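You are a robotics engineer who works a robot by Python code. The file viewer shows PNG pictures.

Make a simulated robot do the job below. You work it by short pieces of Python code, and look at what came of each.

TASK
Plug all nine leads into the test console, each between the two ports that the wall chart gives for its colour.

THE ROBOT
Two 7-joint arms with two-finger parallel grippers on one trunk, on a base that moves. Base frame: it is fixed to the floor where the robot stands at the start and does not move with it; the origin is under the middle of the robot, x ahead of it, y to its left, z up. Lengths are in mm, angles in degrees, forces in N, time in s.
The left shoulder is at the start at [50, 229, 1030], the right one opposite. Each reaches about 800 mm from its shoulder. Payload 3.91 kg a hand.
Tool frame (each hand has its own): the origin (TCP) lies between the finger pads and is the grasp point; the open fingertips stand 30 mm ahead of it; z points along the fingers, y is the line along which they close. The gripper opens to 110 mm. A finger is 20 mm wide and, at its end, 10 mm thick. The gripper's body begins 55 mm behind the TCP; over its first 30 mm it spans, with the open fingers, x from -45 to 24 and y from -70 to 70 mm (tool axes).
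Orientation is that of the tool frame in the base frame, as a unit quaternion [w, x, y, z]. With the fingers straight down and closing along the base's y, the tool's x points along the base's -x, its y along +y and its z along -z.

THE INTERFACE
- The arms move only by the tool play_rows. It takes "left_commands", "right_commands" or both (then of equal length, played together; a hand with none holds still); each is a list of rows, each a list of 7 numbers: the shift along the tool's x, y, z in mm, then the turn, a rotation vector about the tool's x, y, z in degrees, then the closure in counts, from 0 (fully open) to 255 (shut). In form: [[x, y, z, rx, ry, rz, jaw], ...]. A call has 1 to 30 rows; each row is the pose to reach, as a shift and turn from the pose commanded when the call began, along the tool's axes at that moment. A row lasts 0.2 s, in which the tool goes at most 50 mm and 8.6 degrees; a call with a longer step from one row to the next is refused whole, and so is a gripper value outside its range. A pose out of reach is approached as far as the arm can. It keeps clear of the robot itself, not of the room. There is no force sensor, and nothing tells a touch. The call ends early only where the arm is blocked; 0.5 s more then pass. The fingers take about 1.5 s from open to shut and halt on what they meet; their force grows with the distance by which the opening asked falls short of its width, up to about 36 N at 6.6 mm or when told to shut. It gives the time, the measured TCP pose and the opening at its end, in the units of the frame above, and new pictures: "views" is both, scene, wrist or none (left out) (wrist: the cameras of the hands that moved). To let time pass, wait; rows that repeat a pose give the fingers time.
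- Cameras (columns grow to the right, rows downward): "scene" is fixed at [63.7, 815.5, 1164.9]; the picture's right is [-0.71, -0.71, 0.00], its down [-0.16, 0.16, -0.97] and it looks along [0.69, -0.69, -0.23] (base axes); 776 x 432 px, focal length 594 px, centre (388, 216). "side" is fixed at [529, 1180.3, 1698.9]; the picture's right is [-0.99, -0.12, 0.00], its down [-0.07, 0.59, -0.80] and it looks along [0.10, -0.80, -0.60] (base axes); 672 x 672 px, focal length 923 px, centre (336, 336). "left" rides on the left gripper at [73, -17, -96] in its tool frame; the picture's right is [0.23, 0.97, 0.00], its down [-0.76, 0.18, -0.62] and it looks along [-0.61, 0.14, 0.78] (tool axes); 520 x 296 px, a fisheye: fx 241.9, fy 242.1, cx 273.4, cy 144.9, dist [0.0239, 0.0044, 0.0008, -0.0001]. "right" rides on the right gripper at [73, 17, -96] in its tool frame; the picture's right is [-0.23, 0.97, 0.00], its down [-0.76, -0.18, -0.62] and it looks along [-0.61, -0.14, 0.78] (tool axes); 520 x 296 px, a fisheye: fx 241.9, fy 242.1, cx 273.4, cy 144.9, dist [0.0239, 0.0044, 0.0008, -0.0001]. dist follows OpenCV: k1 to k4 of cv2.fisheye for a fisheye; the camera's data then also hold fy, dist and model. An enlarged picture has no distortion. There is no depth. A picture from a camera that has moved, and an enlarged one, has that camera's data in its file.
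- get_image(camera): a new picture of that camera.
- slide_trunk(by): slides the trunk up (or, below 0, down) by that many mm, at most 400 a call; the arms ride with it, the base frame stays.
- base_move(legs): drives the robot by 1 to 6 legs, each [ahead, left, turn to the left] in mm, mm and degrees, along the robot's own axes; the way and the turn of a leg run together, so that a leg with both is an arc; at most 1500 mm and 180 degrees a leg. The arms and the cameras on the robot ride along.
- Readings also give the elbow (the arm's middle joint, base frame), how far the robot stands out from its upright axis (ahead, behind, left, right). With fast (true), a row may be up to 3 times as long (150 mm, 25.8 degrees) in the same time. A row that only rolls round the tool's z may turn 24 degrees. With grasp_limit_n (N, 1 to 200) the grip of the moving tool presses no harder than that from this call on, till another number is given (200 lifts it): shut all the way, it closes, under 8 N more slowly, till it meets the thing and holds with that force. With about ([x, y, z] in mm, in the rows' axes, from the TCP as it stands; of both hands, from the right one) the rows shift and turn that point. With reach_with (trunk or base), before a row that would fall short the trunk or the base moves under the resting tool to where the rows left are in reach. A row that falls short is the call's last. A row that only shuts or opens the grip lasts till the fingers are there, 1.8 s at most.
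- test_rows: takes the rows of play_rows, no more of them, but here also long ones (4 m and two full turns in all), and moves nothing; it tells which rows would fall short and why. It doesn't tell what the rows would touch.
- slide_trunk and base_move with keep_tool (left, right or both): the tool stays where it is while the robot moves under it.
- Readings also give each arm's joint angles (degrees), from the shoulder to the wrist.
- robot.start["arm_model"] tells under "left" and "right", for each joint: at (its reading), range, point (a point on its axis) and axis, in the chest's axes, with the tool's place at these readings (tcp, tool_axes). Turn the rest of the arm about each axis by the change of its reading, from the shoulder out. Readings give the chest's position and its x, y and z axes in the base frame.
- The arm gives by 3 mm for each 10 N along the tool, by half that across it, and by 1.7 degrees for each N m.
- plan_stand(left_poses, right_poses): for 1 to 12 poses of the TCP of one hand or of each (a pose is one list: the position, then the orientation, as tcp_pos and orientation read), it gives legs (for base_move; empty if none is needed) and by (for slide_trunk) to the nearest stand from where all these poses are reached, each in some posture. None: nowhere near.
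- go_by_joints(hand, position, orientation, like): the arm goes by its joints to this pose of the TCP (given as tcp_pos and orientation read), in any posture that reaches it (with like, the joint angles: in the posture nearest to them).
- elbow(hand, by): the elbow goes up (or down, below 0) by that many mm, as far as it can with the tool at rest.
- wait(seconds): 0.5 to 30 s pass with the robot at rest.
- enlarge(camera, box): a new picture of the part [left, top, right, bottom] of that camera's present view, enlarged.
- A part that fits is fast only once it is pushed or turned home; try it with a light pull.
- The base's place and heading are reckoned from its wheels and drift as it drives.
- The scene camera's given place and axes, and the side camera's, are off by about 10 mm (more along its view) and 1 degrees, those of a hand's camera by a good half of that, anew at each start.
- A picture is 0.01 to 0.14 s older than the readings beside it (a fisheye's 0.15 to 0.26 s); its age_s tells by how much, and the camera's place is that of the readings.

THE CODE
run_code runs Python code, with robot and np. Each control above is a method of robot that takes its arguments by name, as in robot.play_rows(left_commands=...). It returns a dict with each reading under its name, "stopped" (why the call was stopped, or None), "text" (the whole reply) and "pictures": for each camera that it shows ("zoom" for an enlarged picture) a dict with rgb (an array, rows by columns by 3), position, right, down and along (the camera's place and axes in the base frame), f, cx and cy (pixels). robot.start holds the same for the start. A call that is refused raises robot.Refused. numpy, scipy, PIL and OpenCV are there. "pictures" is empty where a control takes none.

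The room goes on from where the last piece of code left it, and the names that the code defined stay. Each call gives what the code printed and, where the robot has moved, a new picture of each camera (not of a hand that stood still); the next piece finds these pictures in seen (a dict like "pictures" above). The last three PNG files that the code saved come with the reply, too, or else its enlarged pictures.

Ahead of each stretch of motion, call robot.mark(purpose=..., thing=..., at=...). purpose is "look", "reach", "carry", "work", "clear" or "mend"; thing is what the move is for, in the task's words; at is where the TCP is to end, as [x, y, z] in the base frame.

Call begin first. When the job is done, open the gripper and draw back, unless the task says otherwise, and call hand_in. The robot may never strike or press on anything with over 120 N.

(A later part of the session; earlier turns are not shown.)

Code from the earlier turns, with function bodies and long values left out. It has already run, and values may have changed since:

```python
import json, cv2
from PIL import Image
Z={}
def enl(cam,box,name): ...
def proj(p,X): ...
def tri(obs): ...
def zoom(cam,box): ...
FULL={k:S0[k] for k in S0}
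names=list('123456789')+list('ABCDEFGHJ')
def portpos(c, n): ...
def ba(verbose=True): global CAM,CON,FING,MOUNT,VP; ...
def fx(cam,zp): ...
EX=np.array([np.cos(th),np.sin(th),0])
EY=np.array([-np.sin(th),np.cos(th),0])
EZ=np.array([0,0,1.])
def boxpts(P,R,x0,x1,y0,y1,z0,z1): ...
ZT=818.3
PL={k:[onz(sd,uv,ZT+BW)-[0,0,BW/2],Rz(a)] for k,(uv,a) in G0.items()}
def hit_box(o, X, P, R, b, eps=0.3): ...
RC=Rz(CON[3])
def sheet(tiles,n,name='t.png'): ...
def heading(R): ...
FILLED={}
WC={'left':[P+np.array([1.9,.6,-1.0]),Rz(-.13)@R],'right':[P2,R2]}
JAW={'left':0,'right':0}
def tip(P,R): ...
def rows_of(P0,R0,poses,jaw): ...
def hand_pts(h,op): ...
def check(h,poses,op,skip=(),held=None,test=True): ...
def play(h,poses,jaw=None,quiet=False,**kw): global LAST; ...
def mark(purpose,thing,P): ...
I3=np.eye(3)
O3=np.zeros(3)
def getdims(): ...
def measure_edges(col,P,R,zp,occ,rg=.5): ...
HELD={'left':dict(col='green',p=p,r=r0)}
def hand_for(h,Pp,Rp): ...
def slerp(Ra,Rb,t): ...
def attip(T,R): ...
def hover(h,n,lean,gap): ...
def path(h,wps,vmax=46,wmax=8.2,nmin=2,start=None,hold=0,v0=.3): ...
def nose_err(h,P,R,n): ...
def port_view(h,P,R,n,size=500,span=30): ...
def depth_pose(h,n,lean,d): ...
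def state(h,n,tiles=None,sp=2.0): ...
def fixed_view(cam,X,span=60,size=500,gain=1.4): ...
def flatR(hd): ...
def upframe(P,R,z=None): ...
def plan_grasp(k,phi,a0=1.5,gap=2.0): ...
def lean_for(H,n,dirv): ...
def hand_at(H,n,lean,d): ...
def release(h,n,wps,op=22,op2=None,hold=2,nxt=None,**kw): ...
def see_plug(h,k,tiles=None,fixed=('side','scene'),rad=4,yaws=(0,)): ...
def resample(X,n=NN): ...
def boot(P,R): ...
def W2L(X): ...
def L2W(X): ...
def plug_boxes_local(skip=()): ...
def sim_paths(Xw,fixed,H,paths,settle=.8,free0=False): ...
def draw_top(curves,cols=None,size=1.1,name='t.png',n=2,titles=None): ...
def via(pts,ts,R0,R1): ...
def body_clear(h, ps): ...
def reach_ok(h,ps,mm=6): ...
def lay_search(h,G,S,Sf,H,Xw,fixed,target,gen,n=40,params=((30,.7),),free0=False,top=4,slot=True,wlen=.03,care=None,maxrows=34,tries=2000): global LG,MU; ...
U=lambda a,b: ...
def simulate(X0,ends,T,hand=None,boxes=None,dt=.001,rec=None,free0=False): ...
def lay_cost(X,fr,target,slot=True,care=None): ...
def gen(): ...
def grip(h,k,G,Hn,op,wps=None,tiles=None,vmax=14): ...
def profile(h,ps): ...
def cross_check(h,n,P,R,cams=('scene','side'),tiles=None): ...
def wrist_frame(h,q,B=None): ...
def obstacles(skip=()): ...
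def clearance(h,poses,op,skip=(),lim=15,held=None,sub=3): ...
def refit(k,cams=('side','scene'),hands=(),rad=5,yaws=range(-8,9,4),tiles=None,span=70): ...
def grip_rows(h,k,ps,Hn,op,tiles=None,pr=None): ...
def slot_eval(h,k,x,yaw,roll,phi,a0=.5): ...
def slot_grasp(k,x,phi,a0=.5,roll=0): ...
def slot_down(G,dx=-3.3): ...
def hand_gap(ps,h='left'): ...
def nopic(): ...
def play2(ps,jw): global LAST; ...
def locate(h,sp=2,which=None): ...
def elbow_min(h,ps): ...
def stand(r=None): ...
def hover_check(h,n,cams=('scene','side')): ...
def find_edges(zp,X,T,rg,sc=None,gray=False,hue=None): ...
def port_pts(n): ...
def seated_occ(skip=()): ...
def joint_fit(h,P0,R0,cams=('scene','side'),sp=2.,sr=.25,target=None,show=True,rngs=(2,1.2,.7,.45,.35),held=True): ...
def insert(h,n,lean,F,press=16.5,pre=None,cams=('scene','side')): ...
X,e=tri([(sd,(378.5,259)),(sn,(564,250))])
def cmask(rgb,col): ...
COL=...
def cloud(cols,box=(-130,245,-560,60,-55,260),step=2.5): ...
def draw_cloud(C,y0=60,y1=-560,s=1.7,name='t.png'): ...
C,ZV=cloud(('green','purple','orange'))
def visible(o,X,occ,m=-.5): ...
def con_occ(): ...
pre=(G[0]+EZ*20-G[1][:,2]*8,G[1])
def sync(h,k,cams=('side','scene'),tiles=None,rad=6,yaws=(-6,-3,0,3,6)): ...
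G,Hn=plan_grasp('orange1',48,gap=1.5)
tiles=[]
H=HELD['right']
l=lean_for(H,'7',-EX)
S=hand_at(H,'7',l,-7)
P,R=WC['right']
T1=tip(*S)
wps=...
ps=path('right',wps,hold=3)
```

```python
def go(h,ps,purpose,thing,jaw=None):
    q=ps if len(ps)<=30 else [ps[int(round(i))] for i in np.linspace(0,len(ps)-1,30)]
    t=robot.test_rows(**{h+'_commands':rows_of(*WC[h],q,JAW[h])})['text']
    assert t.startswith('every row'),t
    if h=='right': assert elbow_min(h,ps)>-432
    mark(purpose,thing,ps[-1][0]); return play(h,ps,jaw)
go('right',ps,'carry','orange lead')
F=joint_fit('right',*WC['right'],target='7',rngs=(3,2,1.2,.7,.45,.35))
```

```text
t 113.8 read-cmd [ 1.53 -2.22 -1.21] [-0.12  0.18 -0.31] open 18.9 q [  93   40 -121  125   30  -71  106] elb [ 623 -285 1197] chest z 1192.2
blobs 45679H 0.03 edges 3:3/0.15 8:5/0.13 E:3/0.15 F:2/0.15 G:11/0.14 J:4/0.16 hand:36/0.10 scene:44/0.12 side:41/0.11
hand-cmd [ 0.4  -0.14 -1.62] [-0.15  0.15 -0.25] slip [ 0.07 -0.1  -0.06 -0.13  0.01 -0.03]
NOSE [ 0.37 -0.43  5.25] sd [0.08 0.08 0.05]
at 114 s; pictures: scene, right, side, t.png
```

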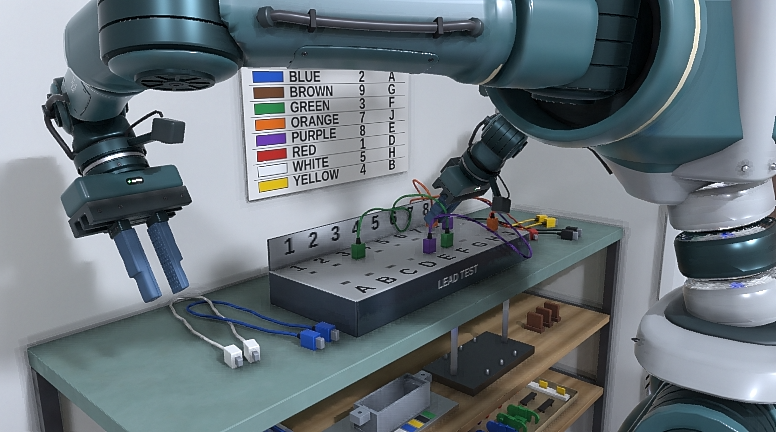

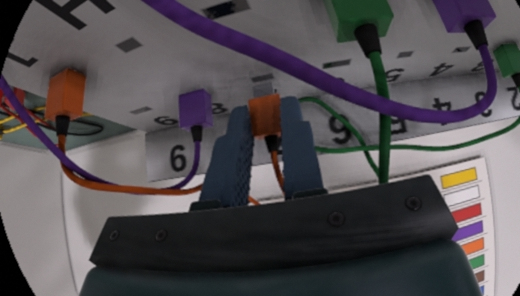

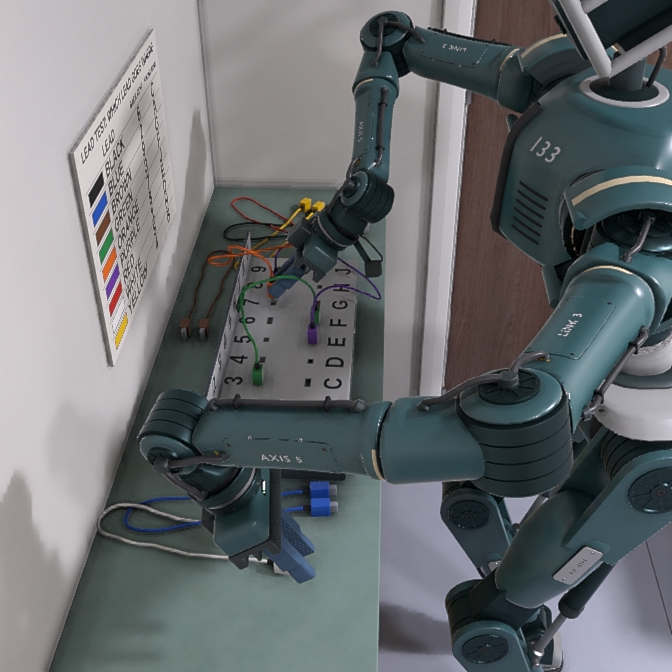

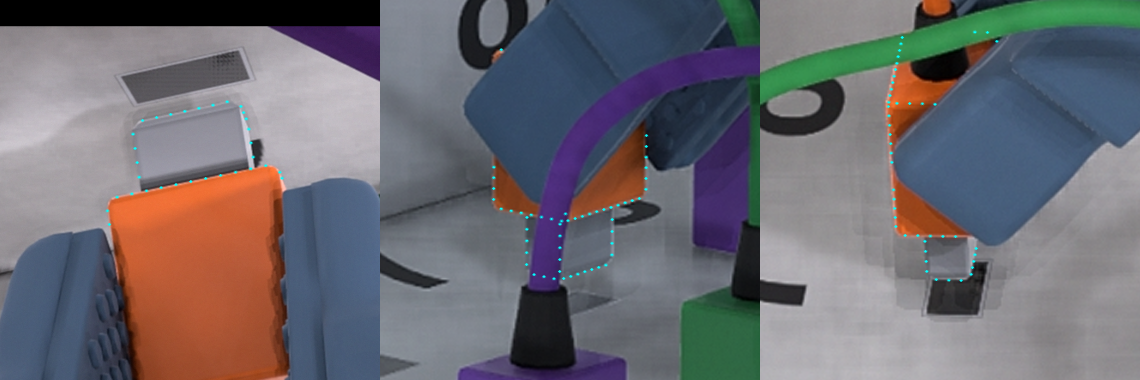

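```python
F=insert('right','7',l,F)
enl('side',[175,215,315,355],'a'); enl('scene',[380,160,520,240],'b')
```

```text
t 117.3 read-cmd [ 2.04 -2.09 -1.41] [ 0.27  0.65 -0.15] open 18.9 q [  90   39 -121  123   27  -70  107] elb [ 622 -286 1184] chest z 1198.3
blobs 9GH 0.02 edges 3:1/0.10 4:5/0.05 5:13/0.14 6:10/0.13 8:3/0.12 E:3/0.17 F:4/0.16 J:4/0.15 hand:7/0.05 scene:11/0.13 side:27/0.09
hand-cmd [ 0.3  -0.1  -1.73] [ 0.33  0.5  -0.03] slip [ 0.09  0.   -0.    0.01  0.    0.46]
NOSE [ -0.25   0.14 -10.01] sd [0.16 0.14 0.11]
SEATED, HOLDS
at 117 s; pictures: scene, right, side, t.png, a.png, b.png
```

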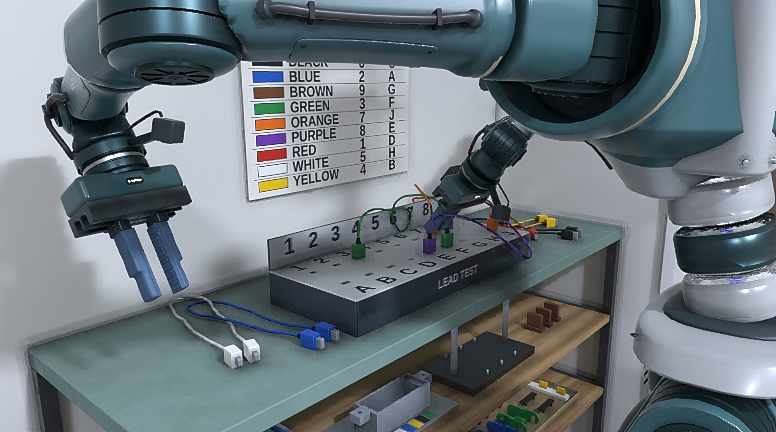

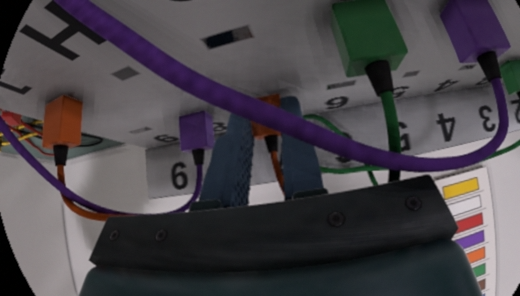

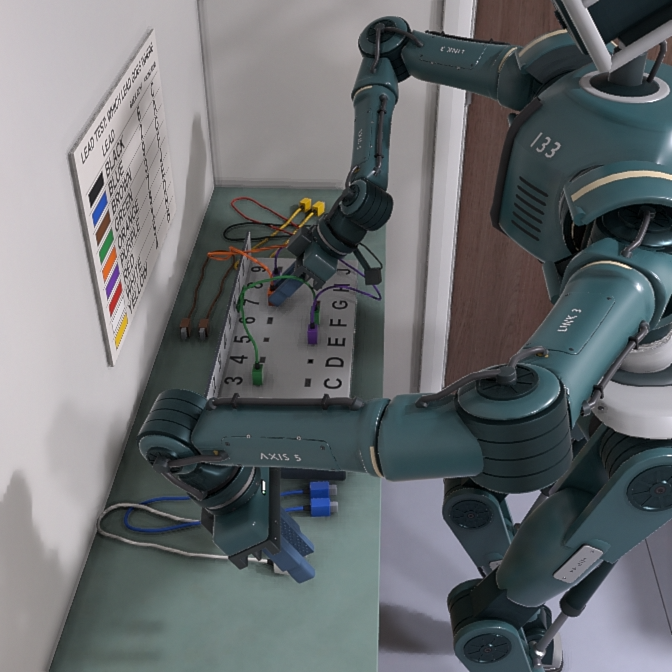

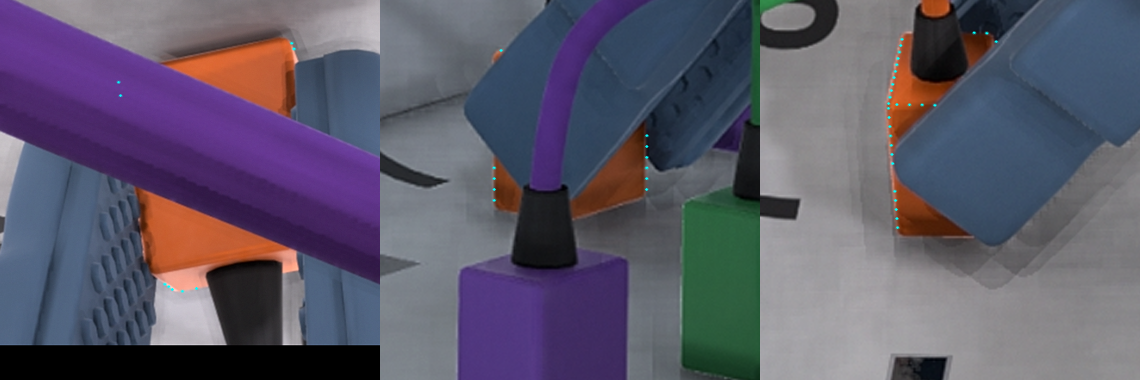

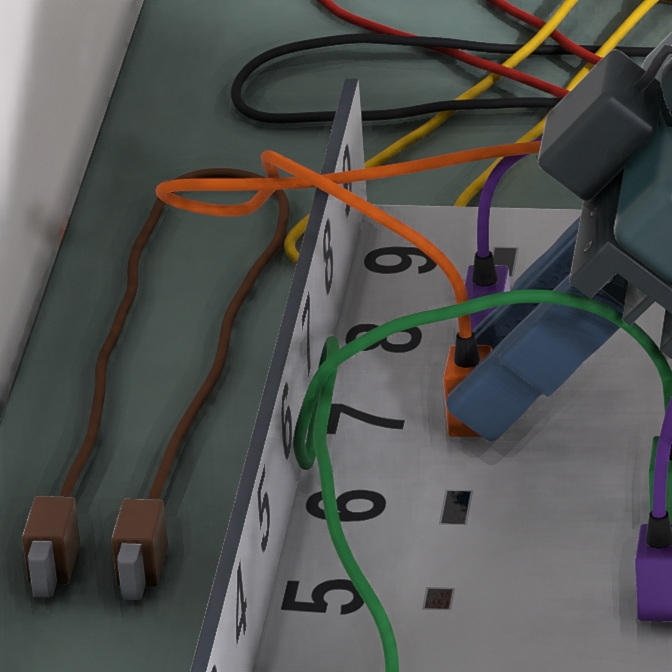

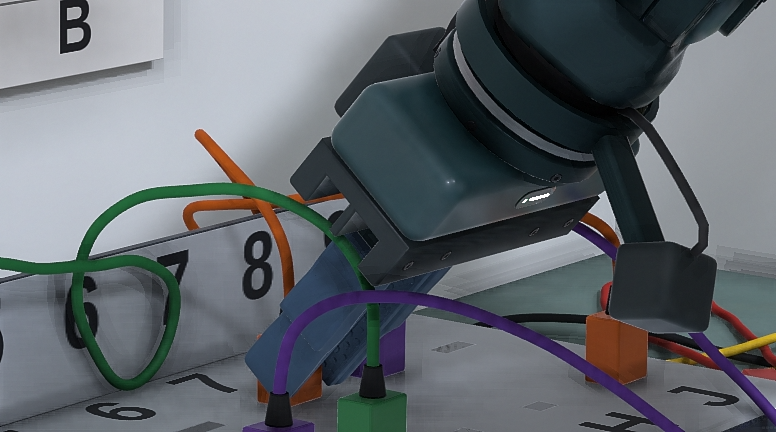

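```python
a_,b_=fx('side',Z['a']),fx('scene',Z['b'])
for u,v in(((160,192),(187,222)),((268,155),(200,133)),((322,182),(262,205)),((400,215),(280,235))): X,e=tri([(a_,u),(b_,v)]); print(W2L(X),e)
G,Hn=slot_grasp('brown2',185.3,47,a0=1.0,roll=1.8); G0=slot_grasp('brown2',185.7,47,a0=1.0)[0]
def slot_in(G,G0,dy):
    """down through the narrow part upright and dy to the left, then along the gap to above the plug"""
    mix=lambda t,y,z:attip(tip(*G0)*(1-t)+tip(*G)*t+EY*y+EZ*z,slerp(G0[1],G[1],t))
    return [mix(*a) for a in((0,dy,62),(0,dy,56),(0,dy,47),(0,dy,36),(0,dy*.96,27),(.4,dy*.85,22),(1,dy*.65,21),(1,dy*.42,21),(1,dy*.22,21),(1,dy*.08,21),(1,0,21))]
dn=slot_in(G,G0,78); print(clearance('right',dn+[G],21,('brown2',),sub=4)); profile('right',dn+[G]); print(elbow_min('right',dn+[G]))
P,R=WC['right']; pre=(G0[0]+EZ*68-EX*6+EY*78,G0[1])
wps=[(P-R[:,2]*30+EZ*8,R),attip(L2W([45,-285,140]),slerp(R,G0[1],.3)),attip(L2W([110,-215,150]),slerp(R,G0[1],.9)),attip(L2W([172,-205,88]),G0[1]),pre]
FILLED['7']='orange'; ps=path('right',wps,hold=3); profile('right',ps); check('right',ps,26,('7',),test=False); nopic()
```

```text
[ 185.55 -379.34   33.74] [0.1, 0.1]
[ 137.06 -326.83   81.46] [0.2, 0.2]
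[ 125.47 -351.26   54.33] [2.0, 2.0]
[  97.98 -329.5    52.63] [4.9, 4.9]
{('rail', 'sign'): (3.2, 4), ('rail', 'wall'): (4.6, 11), ('rail', 'chart'): (1.9, 6), ('wrist', 'chart'): (8.0, 9), ('wrist', 'wall'): (12.3, 11), ('cam', 'chart'): (12.3, 6), ('finger', 'brown1n'): (5.9, 11), ('finger', 'brown1'): (0.5, 11), ('rail', 'console'): (1.6, 11), ('finger', 'table'): (1.4, 11)}
36/384 35/384 34/384 32/384 30/384 29/385 27/388 27/389 26/390 26/390 25/391 20/391
-230.68046699729229
17/115 13/103 12/113 13/127 15/141 18/151 21/162 25/175 28/191 32/208 36/227 40/247 44/268 48/285 50/300 48/326 48/357 46/374 42/377 40/378 39/378 39/378 39/378 39/378
24 rows; ik: min margin 12, max step 13, end [  79   27 -101   58  139  -54   98], none at []
  clear: {('rail', 'chart'): (9.3, 23), ('rail', 'wall'): (13.6, 23), ('rail', 'sign'): (12.9, 23)}
at 117 s; pictures: n.png
```

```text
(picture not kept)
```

```python
G,Hn=slot_grasp('brown2',185.0,46,a0=1.0,roll=1.6); G0=slot_grasp('brown2',185.7,46,a0=1.0)[0]
pre=(G0[0]+EZ*68-EX*6+EY*80,G0[1])
wps=[(P-R[:,2]*30+EZ*8,R),attip(L2W([45,-285,140]),slerp(R,G0[1],.3)),attip(L2W([110,-212,150]),slerp(R,G0[1],.9)),attip(L2W([172,-203,88]),G0[1]),pre]
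ps=path('right',wps,hold=3); t=robot.test_rows(right_commands=rows_of(*WC['right'],ps,255))['text']; assert t.startswith('every'),t
release('right','7',wps,op=27,op2=19.6,hold=3,nxt=('reach','brown lead',G[0]))
F=joint_fit('right',*WC['right'],show=False,held=False,rngs=(3,2,1.2,.7,.45))
refit('brown2',('side',)); refit('brown1',('side',)); enl('side',[150,200,330,380],'a')
```

```text
t 123.1 read-cmd [ 0.51 -2.27  2.58] [0.29 0.18 0.27] open 20.0 q [ 74  26 -88  57 126 -60 104] elb [ 642 -222 1110] chest z 1191.6
blobs 245CD 0.02 edges 3:4/0.19 6:1/0.28 B:11/0.07 E:4/0.19 F:4/0.18
hand-cmd [ 1.83 -0.58  2.27] [-0.11 -0.14  0.13] slip 
brown2 [889.47  10.02 828.12] [ 183.61 -284.66  -45.77] moved [ 0.06 -0.28 -0.04] hd 93.9 zrow [0.01 0.01 1.  ] score 0.70 rms 0.10 n 77
brown1 [919.36  12.21 828.19] [ 213.58 -284.43  -45.7 ] moved [ 0.02 -0.14 -0.04] hd 94.3 zrow [0.01 0.01 1.  ] score 0.75 rms 0.12 n 76
at 123 s; pictures: scene, right, side, a.png
```

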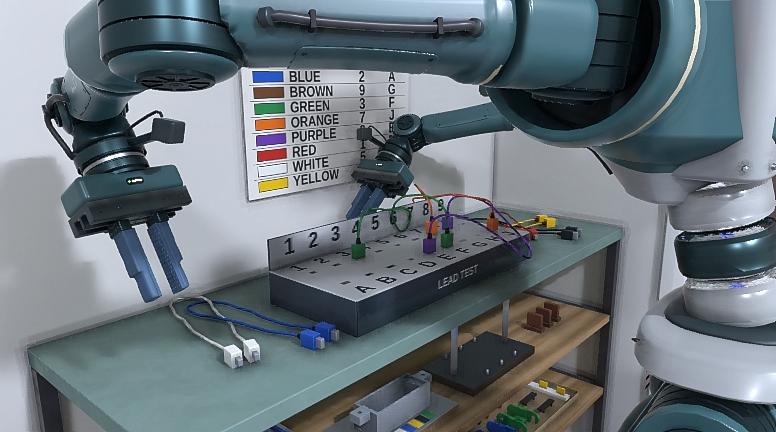

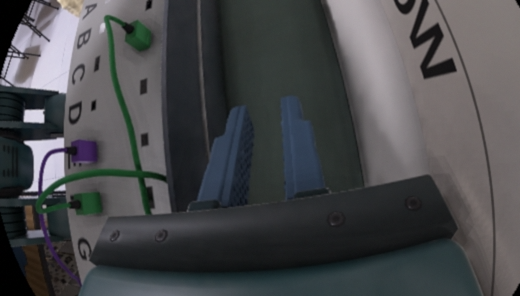

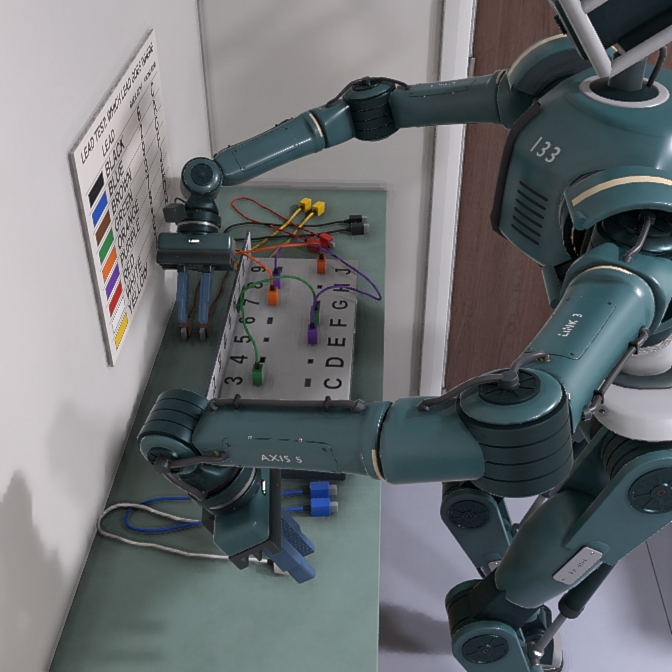

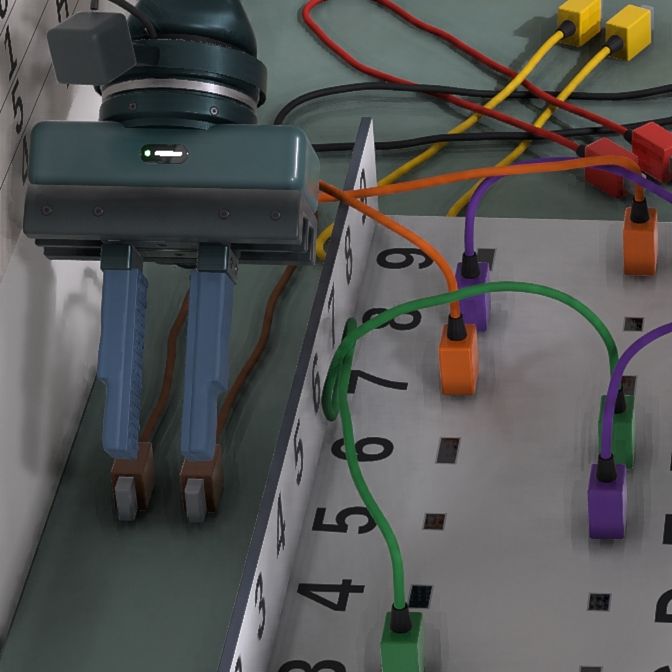

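```python
WC['right']=[F['P'],F['R']]
dn=slot_in(G,G0,80); dn=[(p[0]-EZ*(1 if i>4 else 0),p[1]) for i,p in enumerate(dn)]; print(clearance('right',dn+[G],19.6,('brown2',),sub=4))
play('right',dn+[dn[-1]]*3)
tiles=[]; p,r=see_plug('right','brown2',tiles,rad=5,yaws=(-3,0,3)); refit('brown2',('side',)); refit('brown1',('side',)); tiles.append(fixed_view('side',L2W([150,-350,40]),170,450,1.3)); sheet(tiles,2)
```

```text
{('rail', 'sign'): (3.2, 4), ('rail', 'wall'): (5.2, 6), ('rail', 'chart'): (1.9, 6), ('wrist', 'chart'): (8.7, 6), ('cam', 'chart'): (13.2, 11), ('wrist', 'wall'): (13.0, 6), ('finger', 'brown1n'): (6.4, 8), ('finger', 'brown1'): (1.6, 11), ('rail', 'console'): (1.2, 11), ('finger', 'table'): (1.4, 11)}
t 126.0 read-cmd [-2.31 -1.71 -0.95] [ 0.07  0.2  -0.08] open 20.0 q [ 68  28 -84  45 128 -67  91] elb [ 632 -231 1089] chest z 1193.2
brown2 seen-known [0.61 1.49 0.05] yaw -0.1 score 0.91 rms 0.07 n 45
brown2 [889.39  10.3  828.08] [ 183.55 -284.38  -45.81] moved [-0.07  0.28 -0.05] hd 93.8 zrow [0.01 0.01 1.  ] score 0.68 rms 0.11 n 89
brown1 [919.34  12.28 828.18] [ 213.56 -284.36  -45.71] moved [-0.02  0.07 -0.01] hd 94.3 zrow [0.01 0.01 1.  ] score 0.76 rms 0.11 n 89
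at 126 s; pictures: scene, right, side, t.png
```

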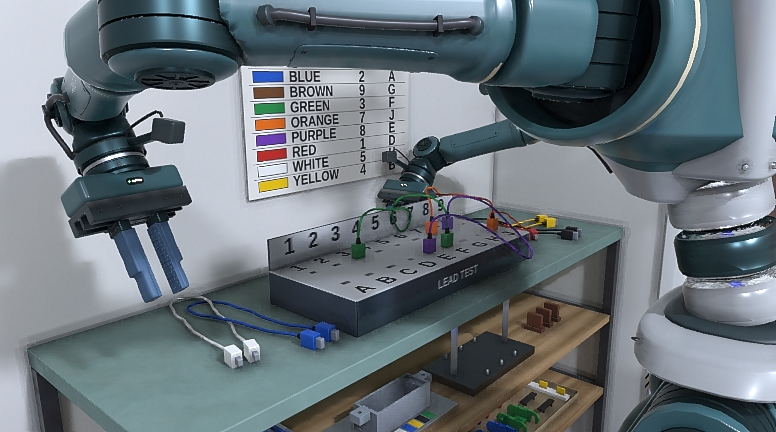

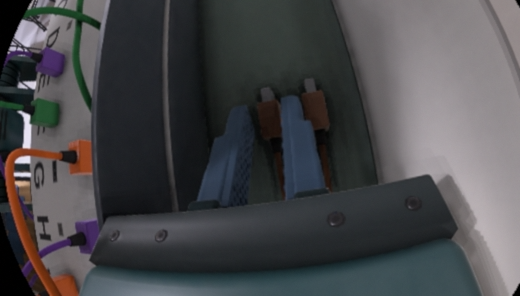

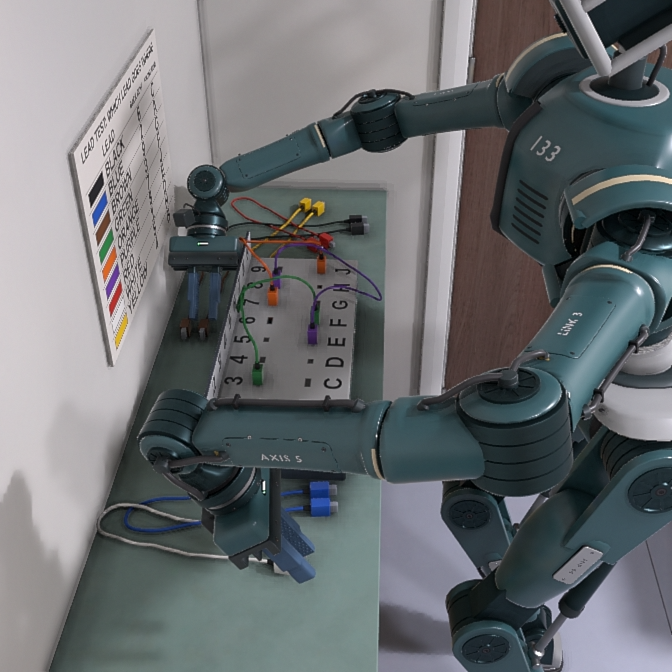

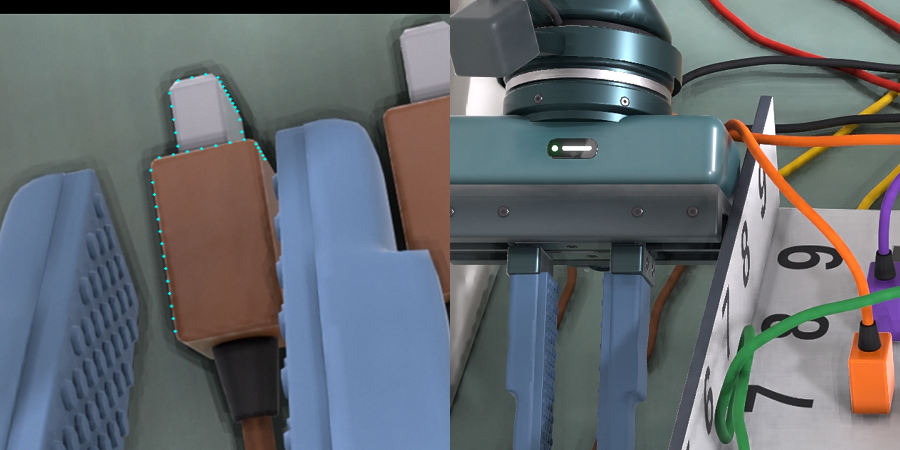

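```python
import inspect
names=['slot_grasp','grip_rows','see_plug','slot_in','slot_down','release','grip','insert','go','play','path','check','joint_fit','lean_for','hand_at','refit','plan_grasp','sync']
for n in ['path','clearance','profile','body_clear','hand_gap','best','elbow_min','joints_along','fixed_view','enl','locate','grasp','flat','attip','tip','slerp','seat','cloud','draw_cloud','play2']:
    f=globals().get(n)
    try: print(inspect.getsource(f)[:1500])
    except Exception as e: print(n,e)
for k in PL: print(k,W2L(PL[k][0]),heading(PL[k][1]))
print(W2L(G[0]),W2L(G0[0]),W2L(WC['right'][0]))
```

```text
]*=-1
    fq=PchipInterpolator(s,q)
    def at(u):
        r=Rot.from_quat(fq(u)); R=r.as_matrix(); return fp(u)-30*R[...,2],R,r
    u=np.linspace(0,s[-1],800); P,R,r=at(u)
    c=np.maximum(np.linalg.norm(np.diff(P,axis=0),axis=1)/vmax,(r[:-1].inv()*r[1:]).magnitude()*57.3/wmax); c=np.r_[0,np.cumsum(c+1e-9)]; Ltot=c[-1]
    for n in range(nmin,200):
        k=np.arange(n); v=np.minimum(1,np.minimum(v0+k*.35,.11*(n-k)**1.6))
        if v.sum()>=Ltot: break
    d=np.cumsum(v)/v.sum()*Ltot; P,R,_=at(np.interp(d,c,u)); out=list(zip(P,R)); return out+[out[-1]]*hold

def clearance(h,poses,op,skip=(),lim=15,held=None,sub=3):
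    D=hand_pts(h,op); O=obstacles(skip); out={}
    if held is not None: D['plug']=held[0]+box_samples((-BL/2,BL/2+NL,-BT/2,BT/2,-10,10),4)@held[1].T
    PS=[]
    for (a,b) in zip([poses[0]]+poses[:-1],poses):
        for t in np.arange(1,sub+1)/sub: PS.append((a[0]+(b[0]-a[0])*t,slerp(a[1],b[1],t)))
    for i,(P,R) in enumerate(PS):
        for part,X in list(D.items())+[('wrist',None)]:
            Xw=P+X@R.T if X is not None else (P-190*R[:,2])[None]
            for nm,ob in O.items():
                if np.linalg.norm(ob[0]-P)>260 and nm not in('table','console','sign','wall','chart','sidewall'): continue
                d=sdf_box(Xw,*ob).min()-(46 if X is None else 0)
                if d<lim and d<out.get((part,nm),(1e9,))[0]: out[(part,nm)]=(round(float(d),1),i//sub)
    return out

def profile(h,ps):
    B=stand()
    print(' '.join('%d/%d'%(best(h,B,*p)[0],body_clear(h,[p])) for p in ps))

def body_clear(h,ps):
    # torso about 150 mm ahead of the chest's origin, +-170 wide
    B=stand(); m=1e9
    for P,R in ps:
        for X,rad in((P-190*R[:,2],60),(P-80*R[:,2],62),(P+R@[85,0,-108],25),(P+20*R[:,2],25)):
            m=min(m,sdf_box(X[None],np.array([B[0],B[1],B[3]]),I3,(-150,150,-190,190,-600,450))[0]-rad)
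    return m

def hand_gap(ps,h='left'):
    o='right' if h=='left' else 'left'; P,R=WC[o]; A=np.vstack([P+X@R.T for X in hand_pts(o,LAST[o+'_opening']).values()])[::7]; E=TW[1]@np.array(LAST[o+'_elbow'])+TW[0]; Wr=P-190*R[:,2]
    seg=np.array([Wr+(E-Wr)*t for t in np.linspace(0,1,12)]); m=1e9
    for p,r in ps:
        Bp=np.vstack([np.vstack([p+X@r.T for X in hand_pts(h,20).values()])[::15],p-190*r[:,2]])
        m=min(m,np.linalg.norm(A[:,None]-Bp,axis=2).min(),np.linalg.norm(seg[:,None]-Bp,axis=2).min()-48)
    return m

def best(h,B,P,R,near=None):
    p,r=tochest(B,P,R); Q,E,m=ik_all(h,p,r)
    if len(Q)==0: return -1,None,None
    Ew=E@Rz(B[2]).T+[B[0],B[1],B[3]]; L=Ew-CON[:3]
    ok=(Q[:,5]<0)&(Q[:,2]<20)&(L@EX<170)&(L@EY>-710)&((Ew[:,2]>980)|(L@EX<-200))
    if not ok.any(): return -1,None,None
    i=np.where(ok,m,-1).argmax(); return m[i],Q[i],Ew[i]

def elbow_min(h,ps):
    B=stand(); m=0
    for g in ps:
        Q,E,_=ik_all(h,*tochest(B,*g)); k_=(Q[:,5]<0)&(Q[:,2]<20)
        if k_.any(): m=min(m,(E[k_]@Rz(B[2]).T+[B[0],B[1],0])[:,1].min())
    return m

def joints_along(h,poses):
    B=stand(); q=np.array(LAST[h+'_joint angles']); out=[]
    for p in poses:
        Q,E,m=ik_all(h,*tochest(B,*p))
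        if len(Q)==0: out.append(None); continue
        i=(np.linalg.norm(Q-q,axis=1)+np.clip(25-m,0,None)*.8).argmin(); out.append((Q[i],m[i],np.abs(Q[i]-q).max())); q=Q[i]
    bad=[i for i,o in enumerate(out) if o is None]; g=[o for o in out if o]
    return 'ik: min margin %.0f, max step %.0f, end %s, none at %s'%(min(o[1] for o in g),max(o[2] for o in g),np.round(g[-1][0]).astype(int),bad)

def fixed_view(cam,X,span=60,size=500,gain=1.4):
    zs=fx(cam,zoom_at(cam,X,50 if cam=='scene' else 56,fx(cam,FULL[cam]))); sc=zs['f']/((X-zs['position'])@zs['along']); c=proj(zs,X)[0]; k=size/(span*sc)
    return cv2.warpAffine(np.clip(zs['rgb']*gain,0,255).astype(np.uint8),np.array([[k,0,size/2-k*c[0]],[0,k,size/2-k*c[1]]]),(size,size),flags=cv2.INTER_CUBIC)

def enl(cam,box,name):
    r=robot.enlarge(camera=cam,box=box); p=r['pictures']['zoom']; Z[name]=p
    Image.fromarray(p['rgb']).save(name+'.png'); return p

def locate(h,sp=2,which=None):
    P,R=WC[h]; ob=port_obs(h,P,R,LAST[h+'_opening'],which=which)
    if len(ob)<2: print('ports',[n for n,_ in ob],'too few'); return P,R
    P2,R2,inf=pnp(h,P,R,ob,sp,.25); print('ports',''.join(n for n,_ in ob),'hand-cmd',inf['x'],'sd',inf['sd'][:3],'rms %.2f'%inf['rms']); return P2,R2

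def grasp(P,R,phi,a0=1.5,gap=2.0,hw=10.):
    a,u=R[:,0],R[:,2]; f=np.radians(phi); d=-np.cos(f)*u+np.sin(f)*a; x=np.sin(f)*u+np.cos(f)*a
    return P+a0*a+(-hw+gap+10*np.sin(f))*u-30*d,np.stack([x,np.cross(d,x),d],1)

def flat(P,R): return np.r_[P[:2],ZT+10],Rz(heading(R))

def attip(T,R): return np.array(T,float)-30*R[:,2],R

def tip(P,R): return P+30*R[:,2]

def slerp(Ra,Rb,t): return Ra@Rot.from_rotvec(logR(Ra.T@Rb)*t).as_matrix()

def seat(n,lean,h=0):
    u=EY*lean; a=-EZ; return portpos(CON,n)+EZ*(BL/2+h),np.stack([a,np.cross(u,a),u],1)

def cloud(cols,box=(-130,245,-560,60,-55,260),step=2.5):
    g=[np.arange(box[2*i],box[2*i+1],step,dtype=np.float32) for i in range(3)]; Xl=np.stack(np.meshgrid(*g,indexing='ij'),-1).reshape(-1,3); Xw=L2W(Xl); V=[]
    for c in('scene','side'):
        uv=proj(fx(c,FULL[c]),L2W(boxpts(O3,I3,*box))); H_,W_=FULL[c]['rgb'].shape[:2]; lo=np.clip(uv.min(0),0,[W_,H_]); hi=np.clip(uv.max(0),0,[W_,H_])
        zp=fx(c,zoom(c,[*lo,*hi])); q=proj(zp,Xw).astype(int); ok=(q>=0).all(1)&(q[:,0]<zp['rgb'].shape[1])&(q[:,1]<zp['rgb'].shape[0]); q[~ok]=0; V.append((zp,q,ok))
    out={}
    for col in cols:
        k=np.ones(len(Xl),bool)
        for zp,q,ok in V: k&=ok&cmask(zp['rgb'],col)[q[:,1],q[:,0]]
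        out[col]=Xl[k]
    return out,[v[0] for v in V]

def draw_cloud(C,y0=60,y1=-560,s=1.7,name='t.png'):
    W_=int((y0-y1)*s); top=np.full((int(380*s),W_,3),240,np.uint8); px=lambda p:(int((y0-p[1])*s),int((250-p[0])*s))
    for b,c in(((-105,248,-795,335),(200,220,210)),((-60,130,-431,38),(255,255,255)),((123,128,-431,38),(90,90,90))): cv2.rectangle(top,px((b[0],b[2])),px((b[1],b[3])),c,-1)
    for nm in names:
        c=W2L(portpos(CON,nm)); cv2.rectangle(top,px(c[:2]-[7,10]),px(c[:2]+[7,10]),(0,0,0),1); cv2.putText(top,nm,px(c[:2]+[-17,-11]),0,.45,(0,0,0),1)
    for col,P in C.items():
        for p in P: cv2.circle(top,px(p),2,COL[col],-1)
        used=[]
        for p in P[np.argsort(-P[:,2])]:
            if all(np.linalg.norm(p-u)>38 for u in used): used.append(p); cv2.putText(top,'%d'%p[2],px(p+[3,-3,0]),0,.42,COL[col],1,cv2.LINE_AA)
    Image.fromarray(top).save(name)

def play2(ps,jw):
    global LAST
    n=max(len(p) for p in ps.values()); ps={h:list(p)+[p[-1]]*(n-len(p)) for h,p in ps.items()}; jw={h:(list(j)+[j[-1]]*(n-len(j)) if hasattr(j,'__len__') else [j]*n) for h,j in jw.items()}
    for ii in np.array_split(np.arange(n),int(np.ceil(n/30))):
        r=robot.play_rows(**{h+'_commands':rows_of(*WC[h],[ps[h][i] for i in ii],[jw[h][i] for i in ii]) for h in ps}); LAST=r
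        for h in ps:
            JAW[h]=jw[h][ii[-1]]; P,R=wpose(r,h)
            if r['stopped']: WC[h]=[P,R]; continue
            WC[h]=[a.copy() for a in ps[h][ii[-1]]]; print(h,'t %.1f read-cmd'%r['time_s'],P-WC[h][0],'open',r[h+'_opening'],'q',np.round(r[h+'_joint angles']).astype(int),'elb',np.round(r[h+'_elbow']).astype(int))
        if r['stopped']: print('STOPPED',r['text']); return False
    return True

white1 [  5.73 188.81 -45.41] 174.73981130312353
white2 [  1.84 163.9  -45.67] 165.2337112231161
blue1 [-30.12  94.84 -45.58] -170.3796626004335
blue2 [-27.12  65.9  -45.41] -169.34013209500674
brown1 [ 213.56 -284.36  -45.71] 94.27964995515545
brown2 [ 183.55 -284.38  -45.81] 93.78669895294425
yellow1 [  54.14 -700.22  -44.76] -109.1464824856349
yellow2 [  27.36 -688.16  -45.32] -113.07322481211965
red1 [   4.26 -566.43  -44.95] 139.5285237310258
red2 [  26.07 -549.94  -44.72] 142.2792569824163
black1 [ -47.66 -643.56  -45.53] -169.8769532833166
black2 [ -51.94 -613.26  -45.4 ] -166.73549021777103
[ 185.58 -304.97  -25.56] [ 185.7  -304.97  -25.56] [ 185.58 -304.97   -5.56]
at 126 s; pictures: none, as the robot has not moved
```

```python
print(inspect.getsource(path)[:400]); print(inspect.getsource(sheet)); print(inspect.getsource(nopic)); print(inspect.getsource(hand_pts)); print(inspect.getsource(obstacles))
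tiles=[]
p,r=see_plug('right','brown2',tiles)
r_=robot.get_image(camera='right'); im=r_['pictures']['right']['rgb']; Image.fromarray(cv2.resize(im,None,fx=2,fy=2,interpolation=cv2.INTER_CUBIC)).save('a.png')
tiles.append(fixed_view('side',PL['brown2'][0]+EZ*30,160,450))
sheet(tiles,2)
```

```text
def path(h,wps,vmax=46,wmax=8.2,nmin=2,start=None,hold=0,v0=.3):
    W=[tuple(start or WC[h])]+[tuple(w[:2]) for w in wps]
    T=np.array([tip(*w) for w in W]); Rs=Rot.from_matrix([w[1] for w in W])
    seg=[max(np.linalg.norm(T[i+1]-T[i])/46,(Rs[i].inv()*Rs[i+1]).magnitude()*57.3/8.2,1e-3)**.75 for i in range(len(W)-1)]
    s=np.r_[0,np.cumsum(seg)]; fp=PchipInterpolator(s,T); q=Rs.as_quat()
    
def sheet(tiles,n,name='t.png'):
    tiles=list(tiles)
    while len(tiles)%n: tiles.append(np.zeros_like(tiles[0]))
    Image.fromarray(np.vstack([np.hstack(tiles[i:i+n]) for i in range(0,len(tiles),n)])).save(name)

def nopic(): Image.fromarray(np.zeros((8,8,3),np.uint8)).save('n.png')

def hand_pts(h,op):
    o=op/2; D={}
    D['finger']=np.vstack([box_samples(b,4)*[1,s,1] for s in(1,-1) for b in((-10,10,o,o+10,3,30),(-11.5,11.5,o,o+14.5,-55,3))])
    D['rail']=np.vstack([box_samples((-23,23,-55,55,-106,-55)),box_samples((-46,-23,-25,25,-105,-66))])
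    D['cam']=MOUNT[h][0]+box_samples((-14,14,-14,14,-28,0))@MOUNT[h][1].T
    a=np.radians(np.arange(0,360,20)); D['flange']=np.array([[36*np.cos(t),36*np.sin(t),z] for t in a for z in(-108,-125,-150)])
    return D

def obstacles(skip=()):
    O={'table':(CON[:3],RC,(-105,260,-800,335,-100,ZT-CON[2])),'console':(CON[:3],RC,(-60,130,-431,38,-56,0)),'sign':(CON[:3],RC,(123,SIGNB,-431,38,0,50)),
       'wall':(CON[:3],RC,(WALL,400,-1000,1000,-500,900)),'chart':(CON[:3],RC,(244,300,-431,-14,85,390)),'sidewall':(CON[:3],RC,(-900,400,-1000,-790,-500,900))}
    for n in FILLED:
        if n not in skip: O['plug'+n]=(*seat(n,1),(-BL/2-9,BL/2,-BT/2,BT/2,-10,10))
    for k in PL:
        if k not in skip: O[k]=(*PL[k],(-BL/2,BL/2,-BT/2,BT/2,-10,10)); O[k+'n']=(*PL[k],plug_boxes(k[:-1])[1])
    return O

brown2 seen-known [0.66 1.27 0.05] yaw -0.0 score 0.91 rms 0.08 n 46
at 126 s; pictures: a.png, t.png
```

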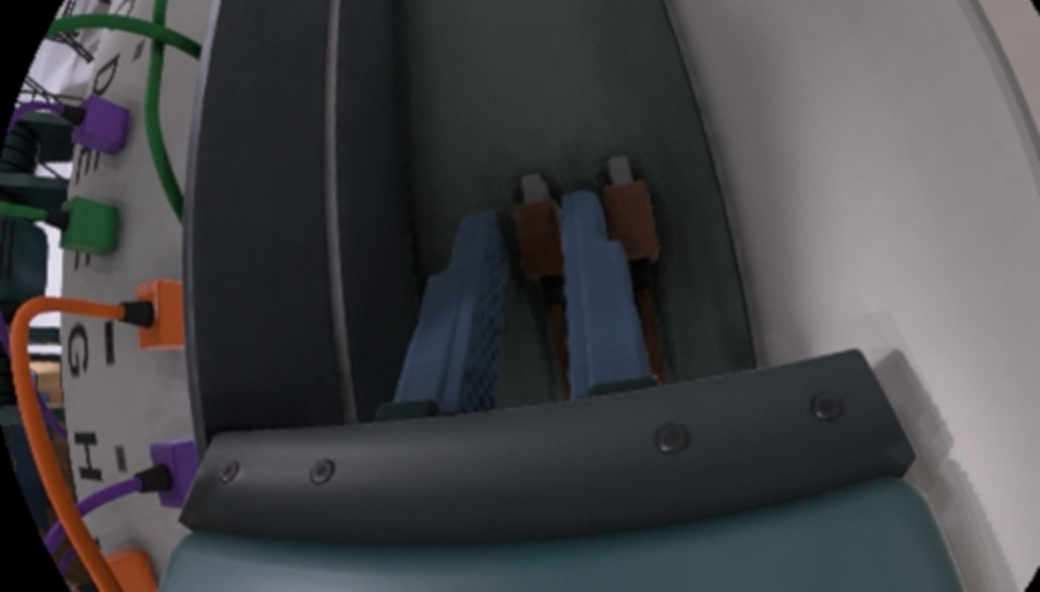

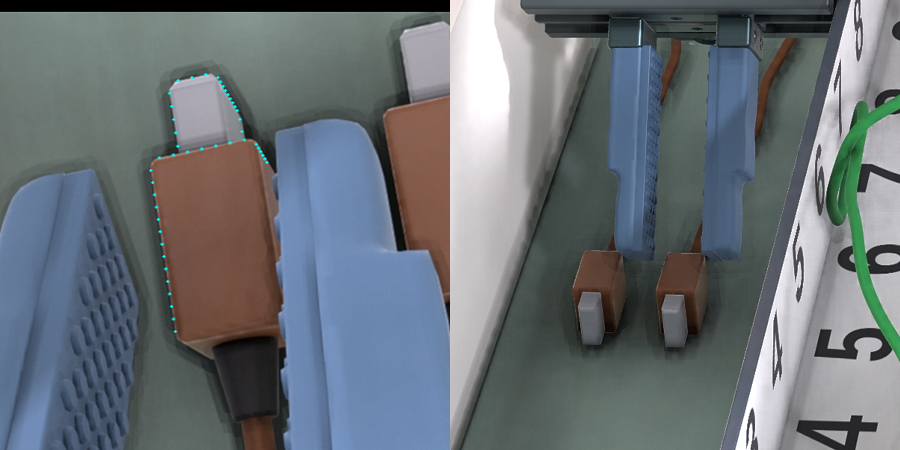

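```python
WC['right'][0]=WC['right'][0]-np.array([.65,1.27,0])
ps=[(G[0]+EZ*z,G[1]) for z in (17,12,7,3,.8,0)]
print(clearance('right',ps,19.6,skip=('brown2',)))
tiles=[]
grip_rows('right','brown2',ps,Hn,19.6,tiles)
tiles=[cv2.resize(t,(450,450)) for t in tiles]
tiles.append(fixed_view('side',PL['brown1'][0]+EZ*20-EX*15,130,450))
sheet(tiles,len(tiles))
```

```text
Traceback (most recent call last):
  File "code66", line 11, in clearance
    D=hand_pts(h,op); O=obstacles(skip); out={}
                        ~~~~~~~~~^^^^^^
  File "code66", line 6, in obstacles
    if n not in skip: O['plug'+n]=(*seat(n,1),(-BL/2-9,BL/2,-BT/2,BT/2,-10,10))
                                    ~~~~^^^^^
  File "code22", line 31, in seat
    u=EY*lean; a=-EZ; return portpos(CON,n)+EZ*(BL/2+h),np.stack([a,np.cross(u,a),u],1)
                             ~~~~~~~^^^^^^^
  File "code7", line 31, in portpos
    i=names.index(n); k=i%9; th=np.radians(c[3]); ex=np.array([np.cos(th),np.sin(th),0]); ey=np.array([-np.sin(th),np.cos(th),0])
ValueError: '3' is not in list
at 126 s; pictures: none, as the robot has not moved
```

```python
import linecache
names=list('123456789')+list('ABCDEFGHJ')
ps=[(G[0]+EZ*z,G[1]) for z in (17,12,7,3,.8,0)]
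print(clearance('right',ps,19.6,skip=('brown2',)))
tiles=[]
grip_rows('right','brown2',ps,Hn,19.6,tiles)
tiles=[cv2.resize(t,(450,450)) for t in tiles]
tiles.append(fixed_view('side',PL['brown1'][0]+EZ*20-EX*15,130,450))
sheet(tiles,len(tiles))
```

```text
{('finger', 'brown1'): (1.6, 5), ('finger', 'brown1n'): (6.6, 4), ('rail', 'console'): (1.2, 4), ('rail', 'sign'): (3.7, 0), ('rail', 'wall'): (5.2, 0), ('rail', 'chart'): (5.0, 0), ('cam', 'chart'): (13.2, 5), ('wrist', 'wall'): (13.0, 0), ('wrist', 'chart'): (9.8, 5), ('finger', 'table'): (1.4, 5)}
t 127.8 read-cmd [-1.42 -1.    2.87] [-0.58  0.71 -0.22] open 12.9 q [ 67  26 -84  40 128 -68  89] elb [ 632 -219 1081] chest z 1193.3
in hand: off [-0.2  -0.07 -0.35] [ 0.02  0.25 -0.03] sd [0.22 0.09 0.49 0.28 0.62 0.24] rms 0.07 n 35
at 128 s; pictures: scene, right, side, t.png
```

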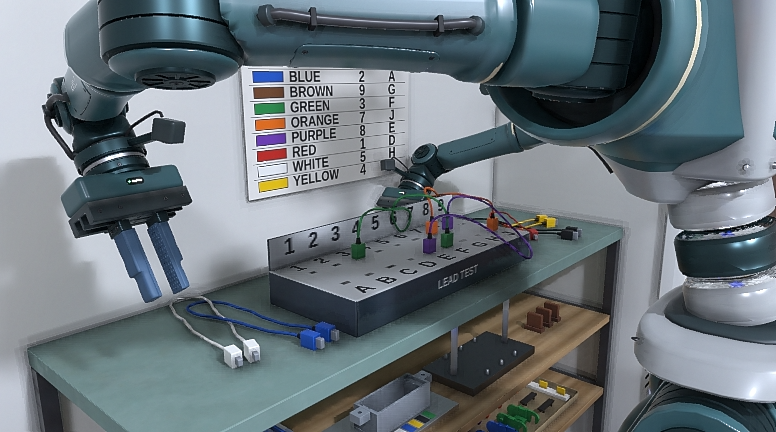

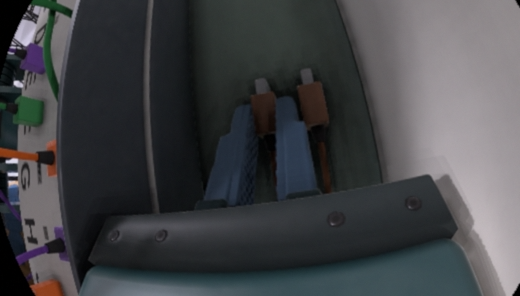

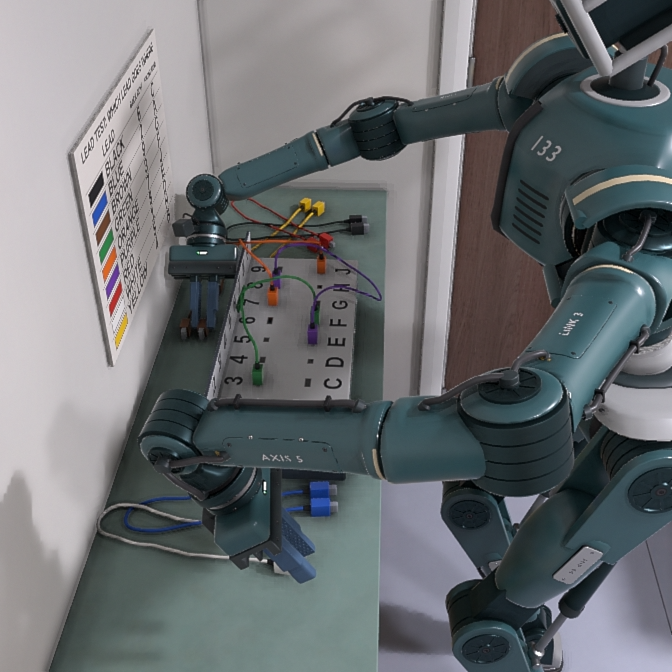

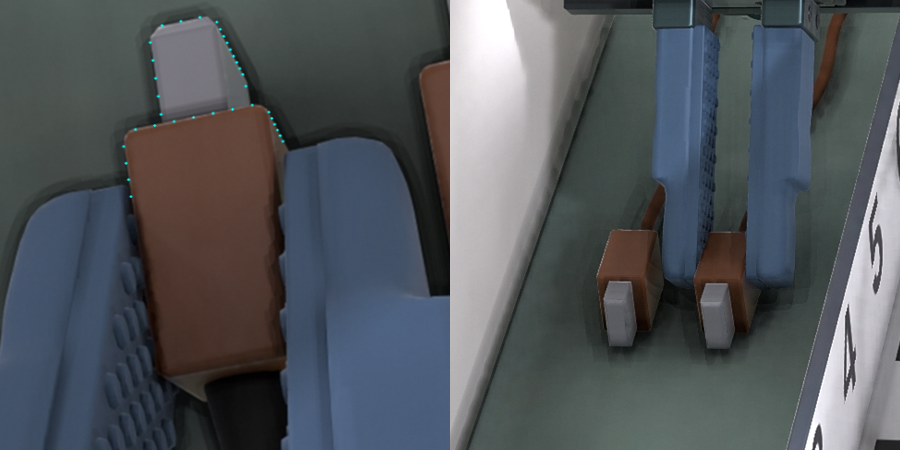

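```python
ks=[k for k in linecache.cache if k.startswith('code')]
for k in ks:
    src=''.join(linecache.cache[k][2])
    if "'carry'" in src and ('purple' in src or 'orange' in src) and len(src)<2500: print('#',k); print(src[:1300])
enl('side',[190,170,400,380],'a'); enl('scene',[340,150,600,295],'b')
C,_=cloud(['green','purple','orange']); draw_cloud(C)
```

```text
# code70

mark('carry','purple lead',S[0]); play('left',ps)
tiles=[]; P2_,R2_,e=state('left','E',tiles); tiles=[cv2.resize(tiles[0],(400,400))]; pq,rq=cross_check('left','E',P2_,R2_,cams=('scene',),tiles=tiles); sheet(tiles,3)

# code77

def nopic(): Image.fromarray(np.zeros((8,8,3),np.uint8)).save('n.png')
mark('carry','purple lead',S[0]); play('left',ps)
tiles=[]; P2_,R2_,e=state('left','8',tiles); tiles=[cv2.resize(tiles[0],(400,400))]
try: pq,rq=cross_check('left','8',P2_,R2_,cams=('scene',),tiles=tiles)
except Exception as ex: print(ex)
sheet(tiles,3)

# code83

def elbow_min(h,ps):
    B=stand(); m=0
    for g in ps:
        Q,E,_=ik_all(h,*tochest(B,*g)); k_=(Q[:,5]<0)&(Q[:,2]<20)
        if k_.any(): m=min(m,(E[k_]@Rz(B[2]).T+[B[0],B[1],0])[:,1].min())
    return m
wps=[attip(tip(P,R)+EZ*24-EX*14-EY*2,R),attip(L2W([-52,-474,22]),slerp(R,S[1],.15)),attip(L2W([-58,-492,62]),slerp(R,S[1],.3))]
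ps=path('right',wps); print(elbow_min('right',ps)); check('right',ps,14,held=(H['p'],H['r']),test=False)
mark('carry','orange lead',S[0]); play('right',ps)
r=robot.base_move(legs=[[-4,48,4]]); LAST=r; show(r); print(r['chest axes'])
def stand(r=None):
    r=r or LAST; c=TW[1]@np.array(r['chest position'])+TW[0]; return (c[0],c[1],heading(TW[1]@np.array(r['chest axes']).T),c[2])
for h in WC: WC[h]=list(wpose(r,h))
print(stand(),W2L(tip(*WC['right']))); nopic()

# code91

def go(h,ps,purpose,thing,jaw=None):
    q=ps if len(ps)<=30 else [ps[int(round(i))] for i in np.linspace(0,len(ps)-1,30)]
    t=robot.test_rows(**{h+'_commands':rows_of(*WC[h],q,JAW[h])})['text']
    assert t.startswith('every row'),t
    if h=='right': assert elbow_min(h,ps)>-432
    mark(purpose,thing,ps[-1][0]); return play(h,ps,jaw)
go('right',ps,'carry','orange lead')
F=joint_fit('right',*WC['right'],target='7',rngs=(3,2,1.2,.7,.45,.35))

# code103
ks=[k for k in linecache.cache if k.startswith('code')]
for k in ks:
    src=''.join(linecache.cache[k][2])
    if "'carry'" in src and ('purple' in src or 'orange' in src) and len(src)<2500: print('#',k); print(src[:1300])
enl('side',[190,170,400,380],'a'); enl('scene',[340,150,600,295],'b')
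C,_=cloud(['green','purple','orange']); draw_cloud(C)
at 128 s; pictures: a.png, b.png, t.png
```

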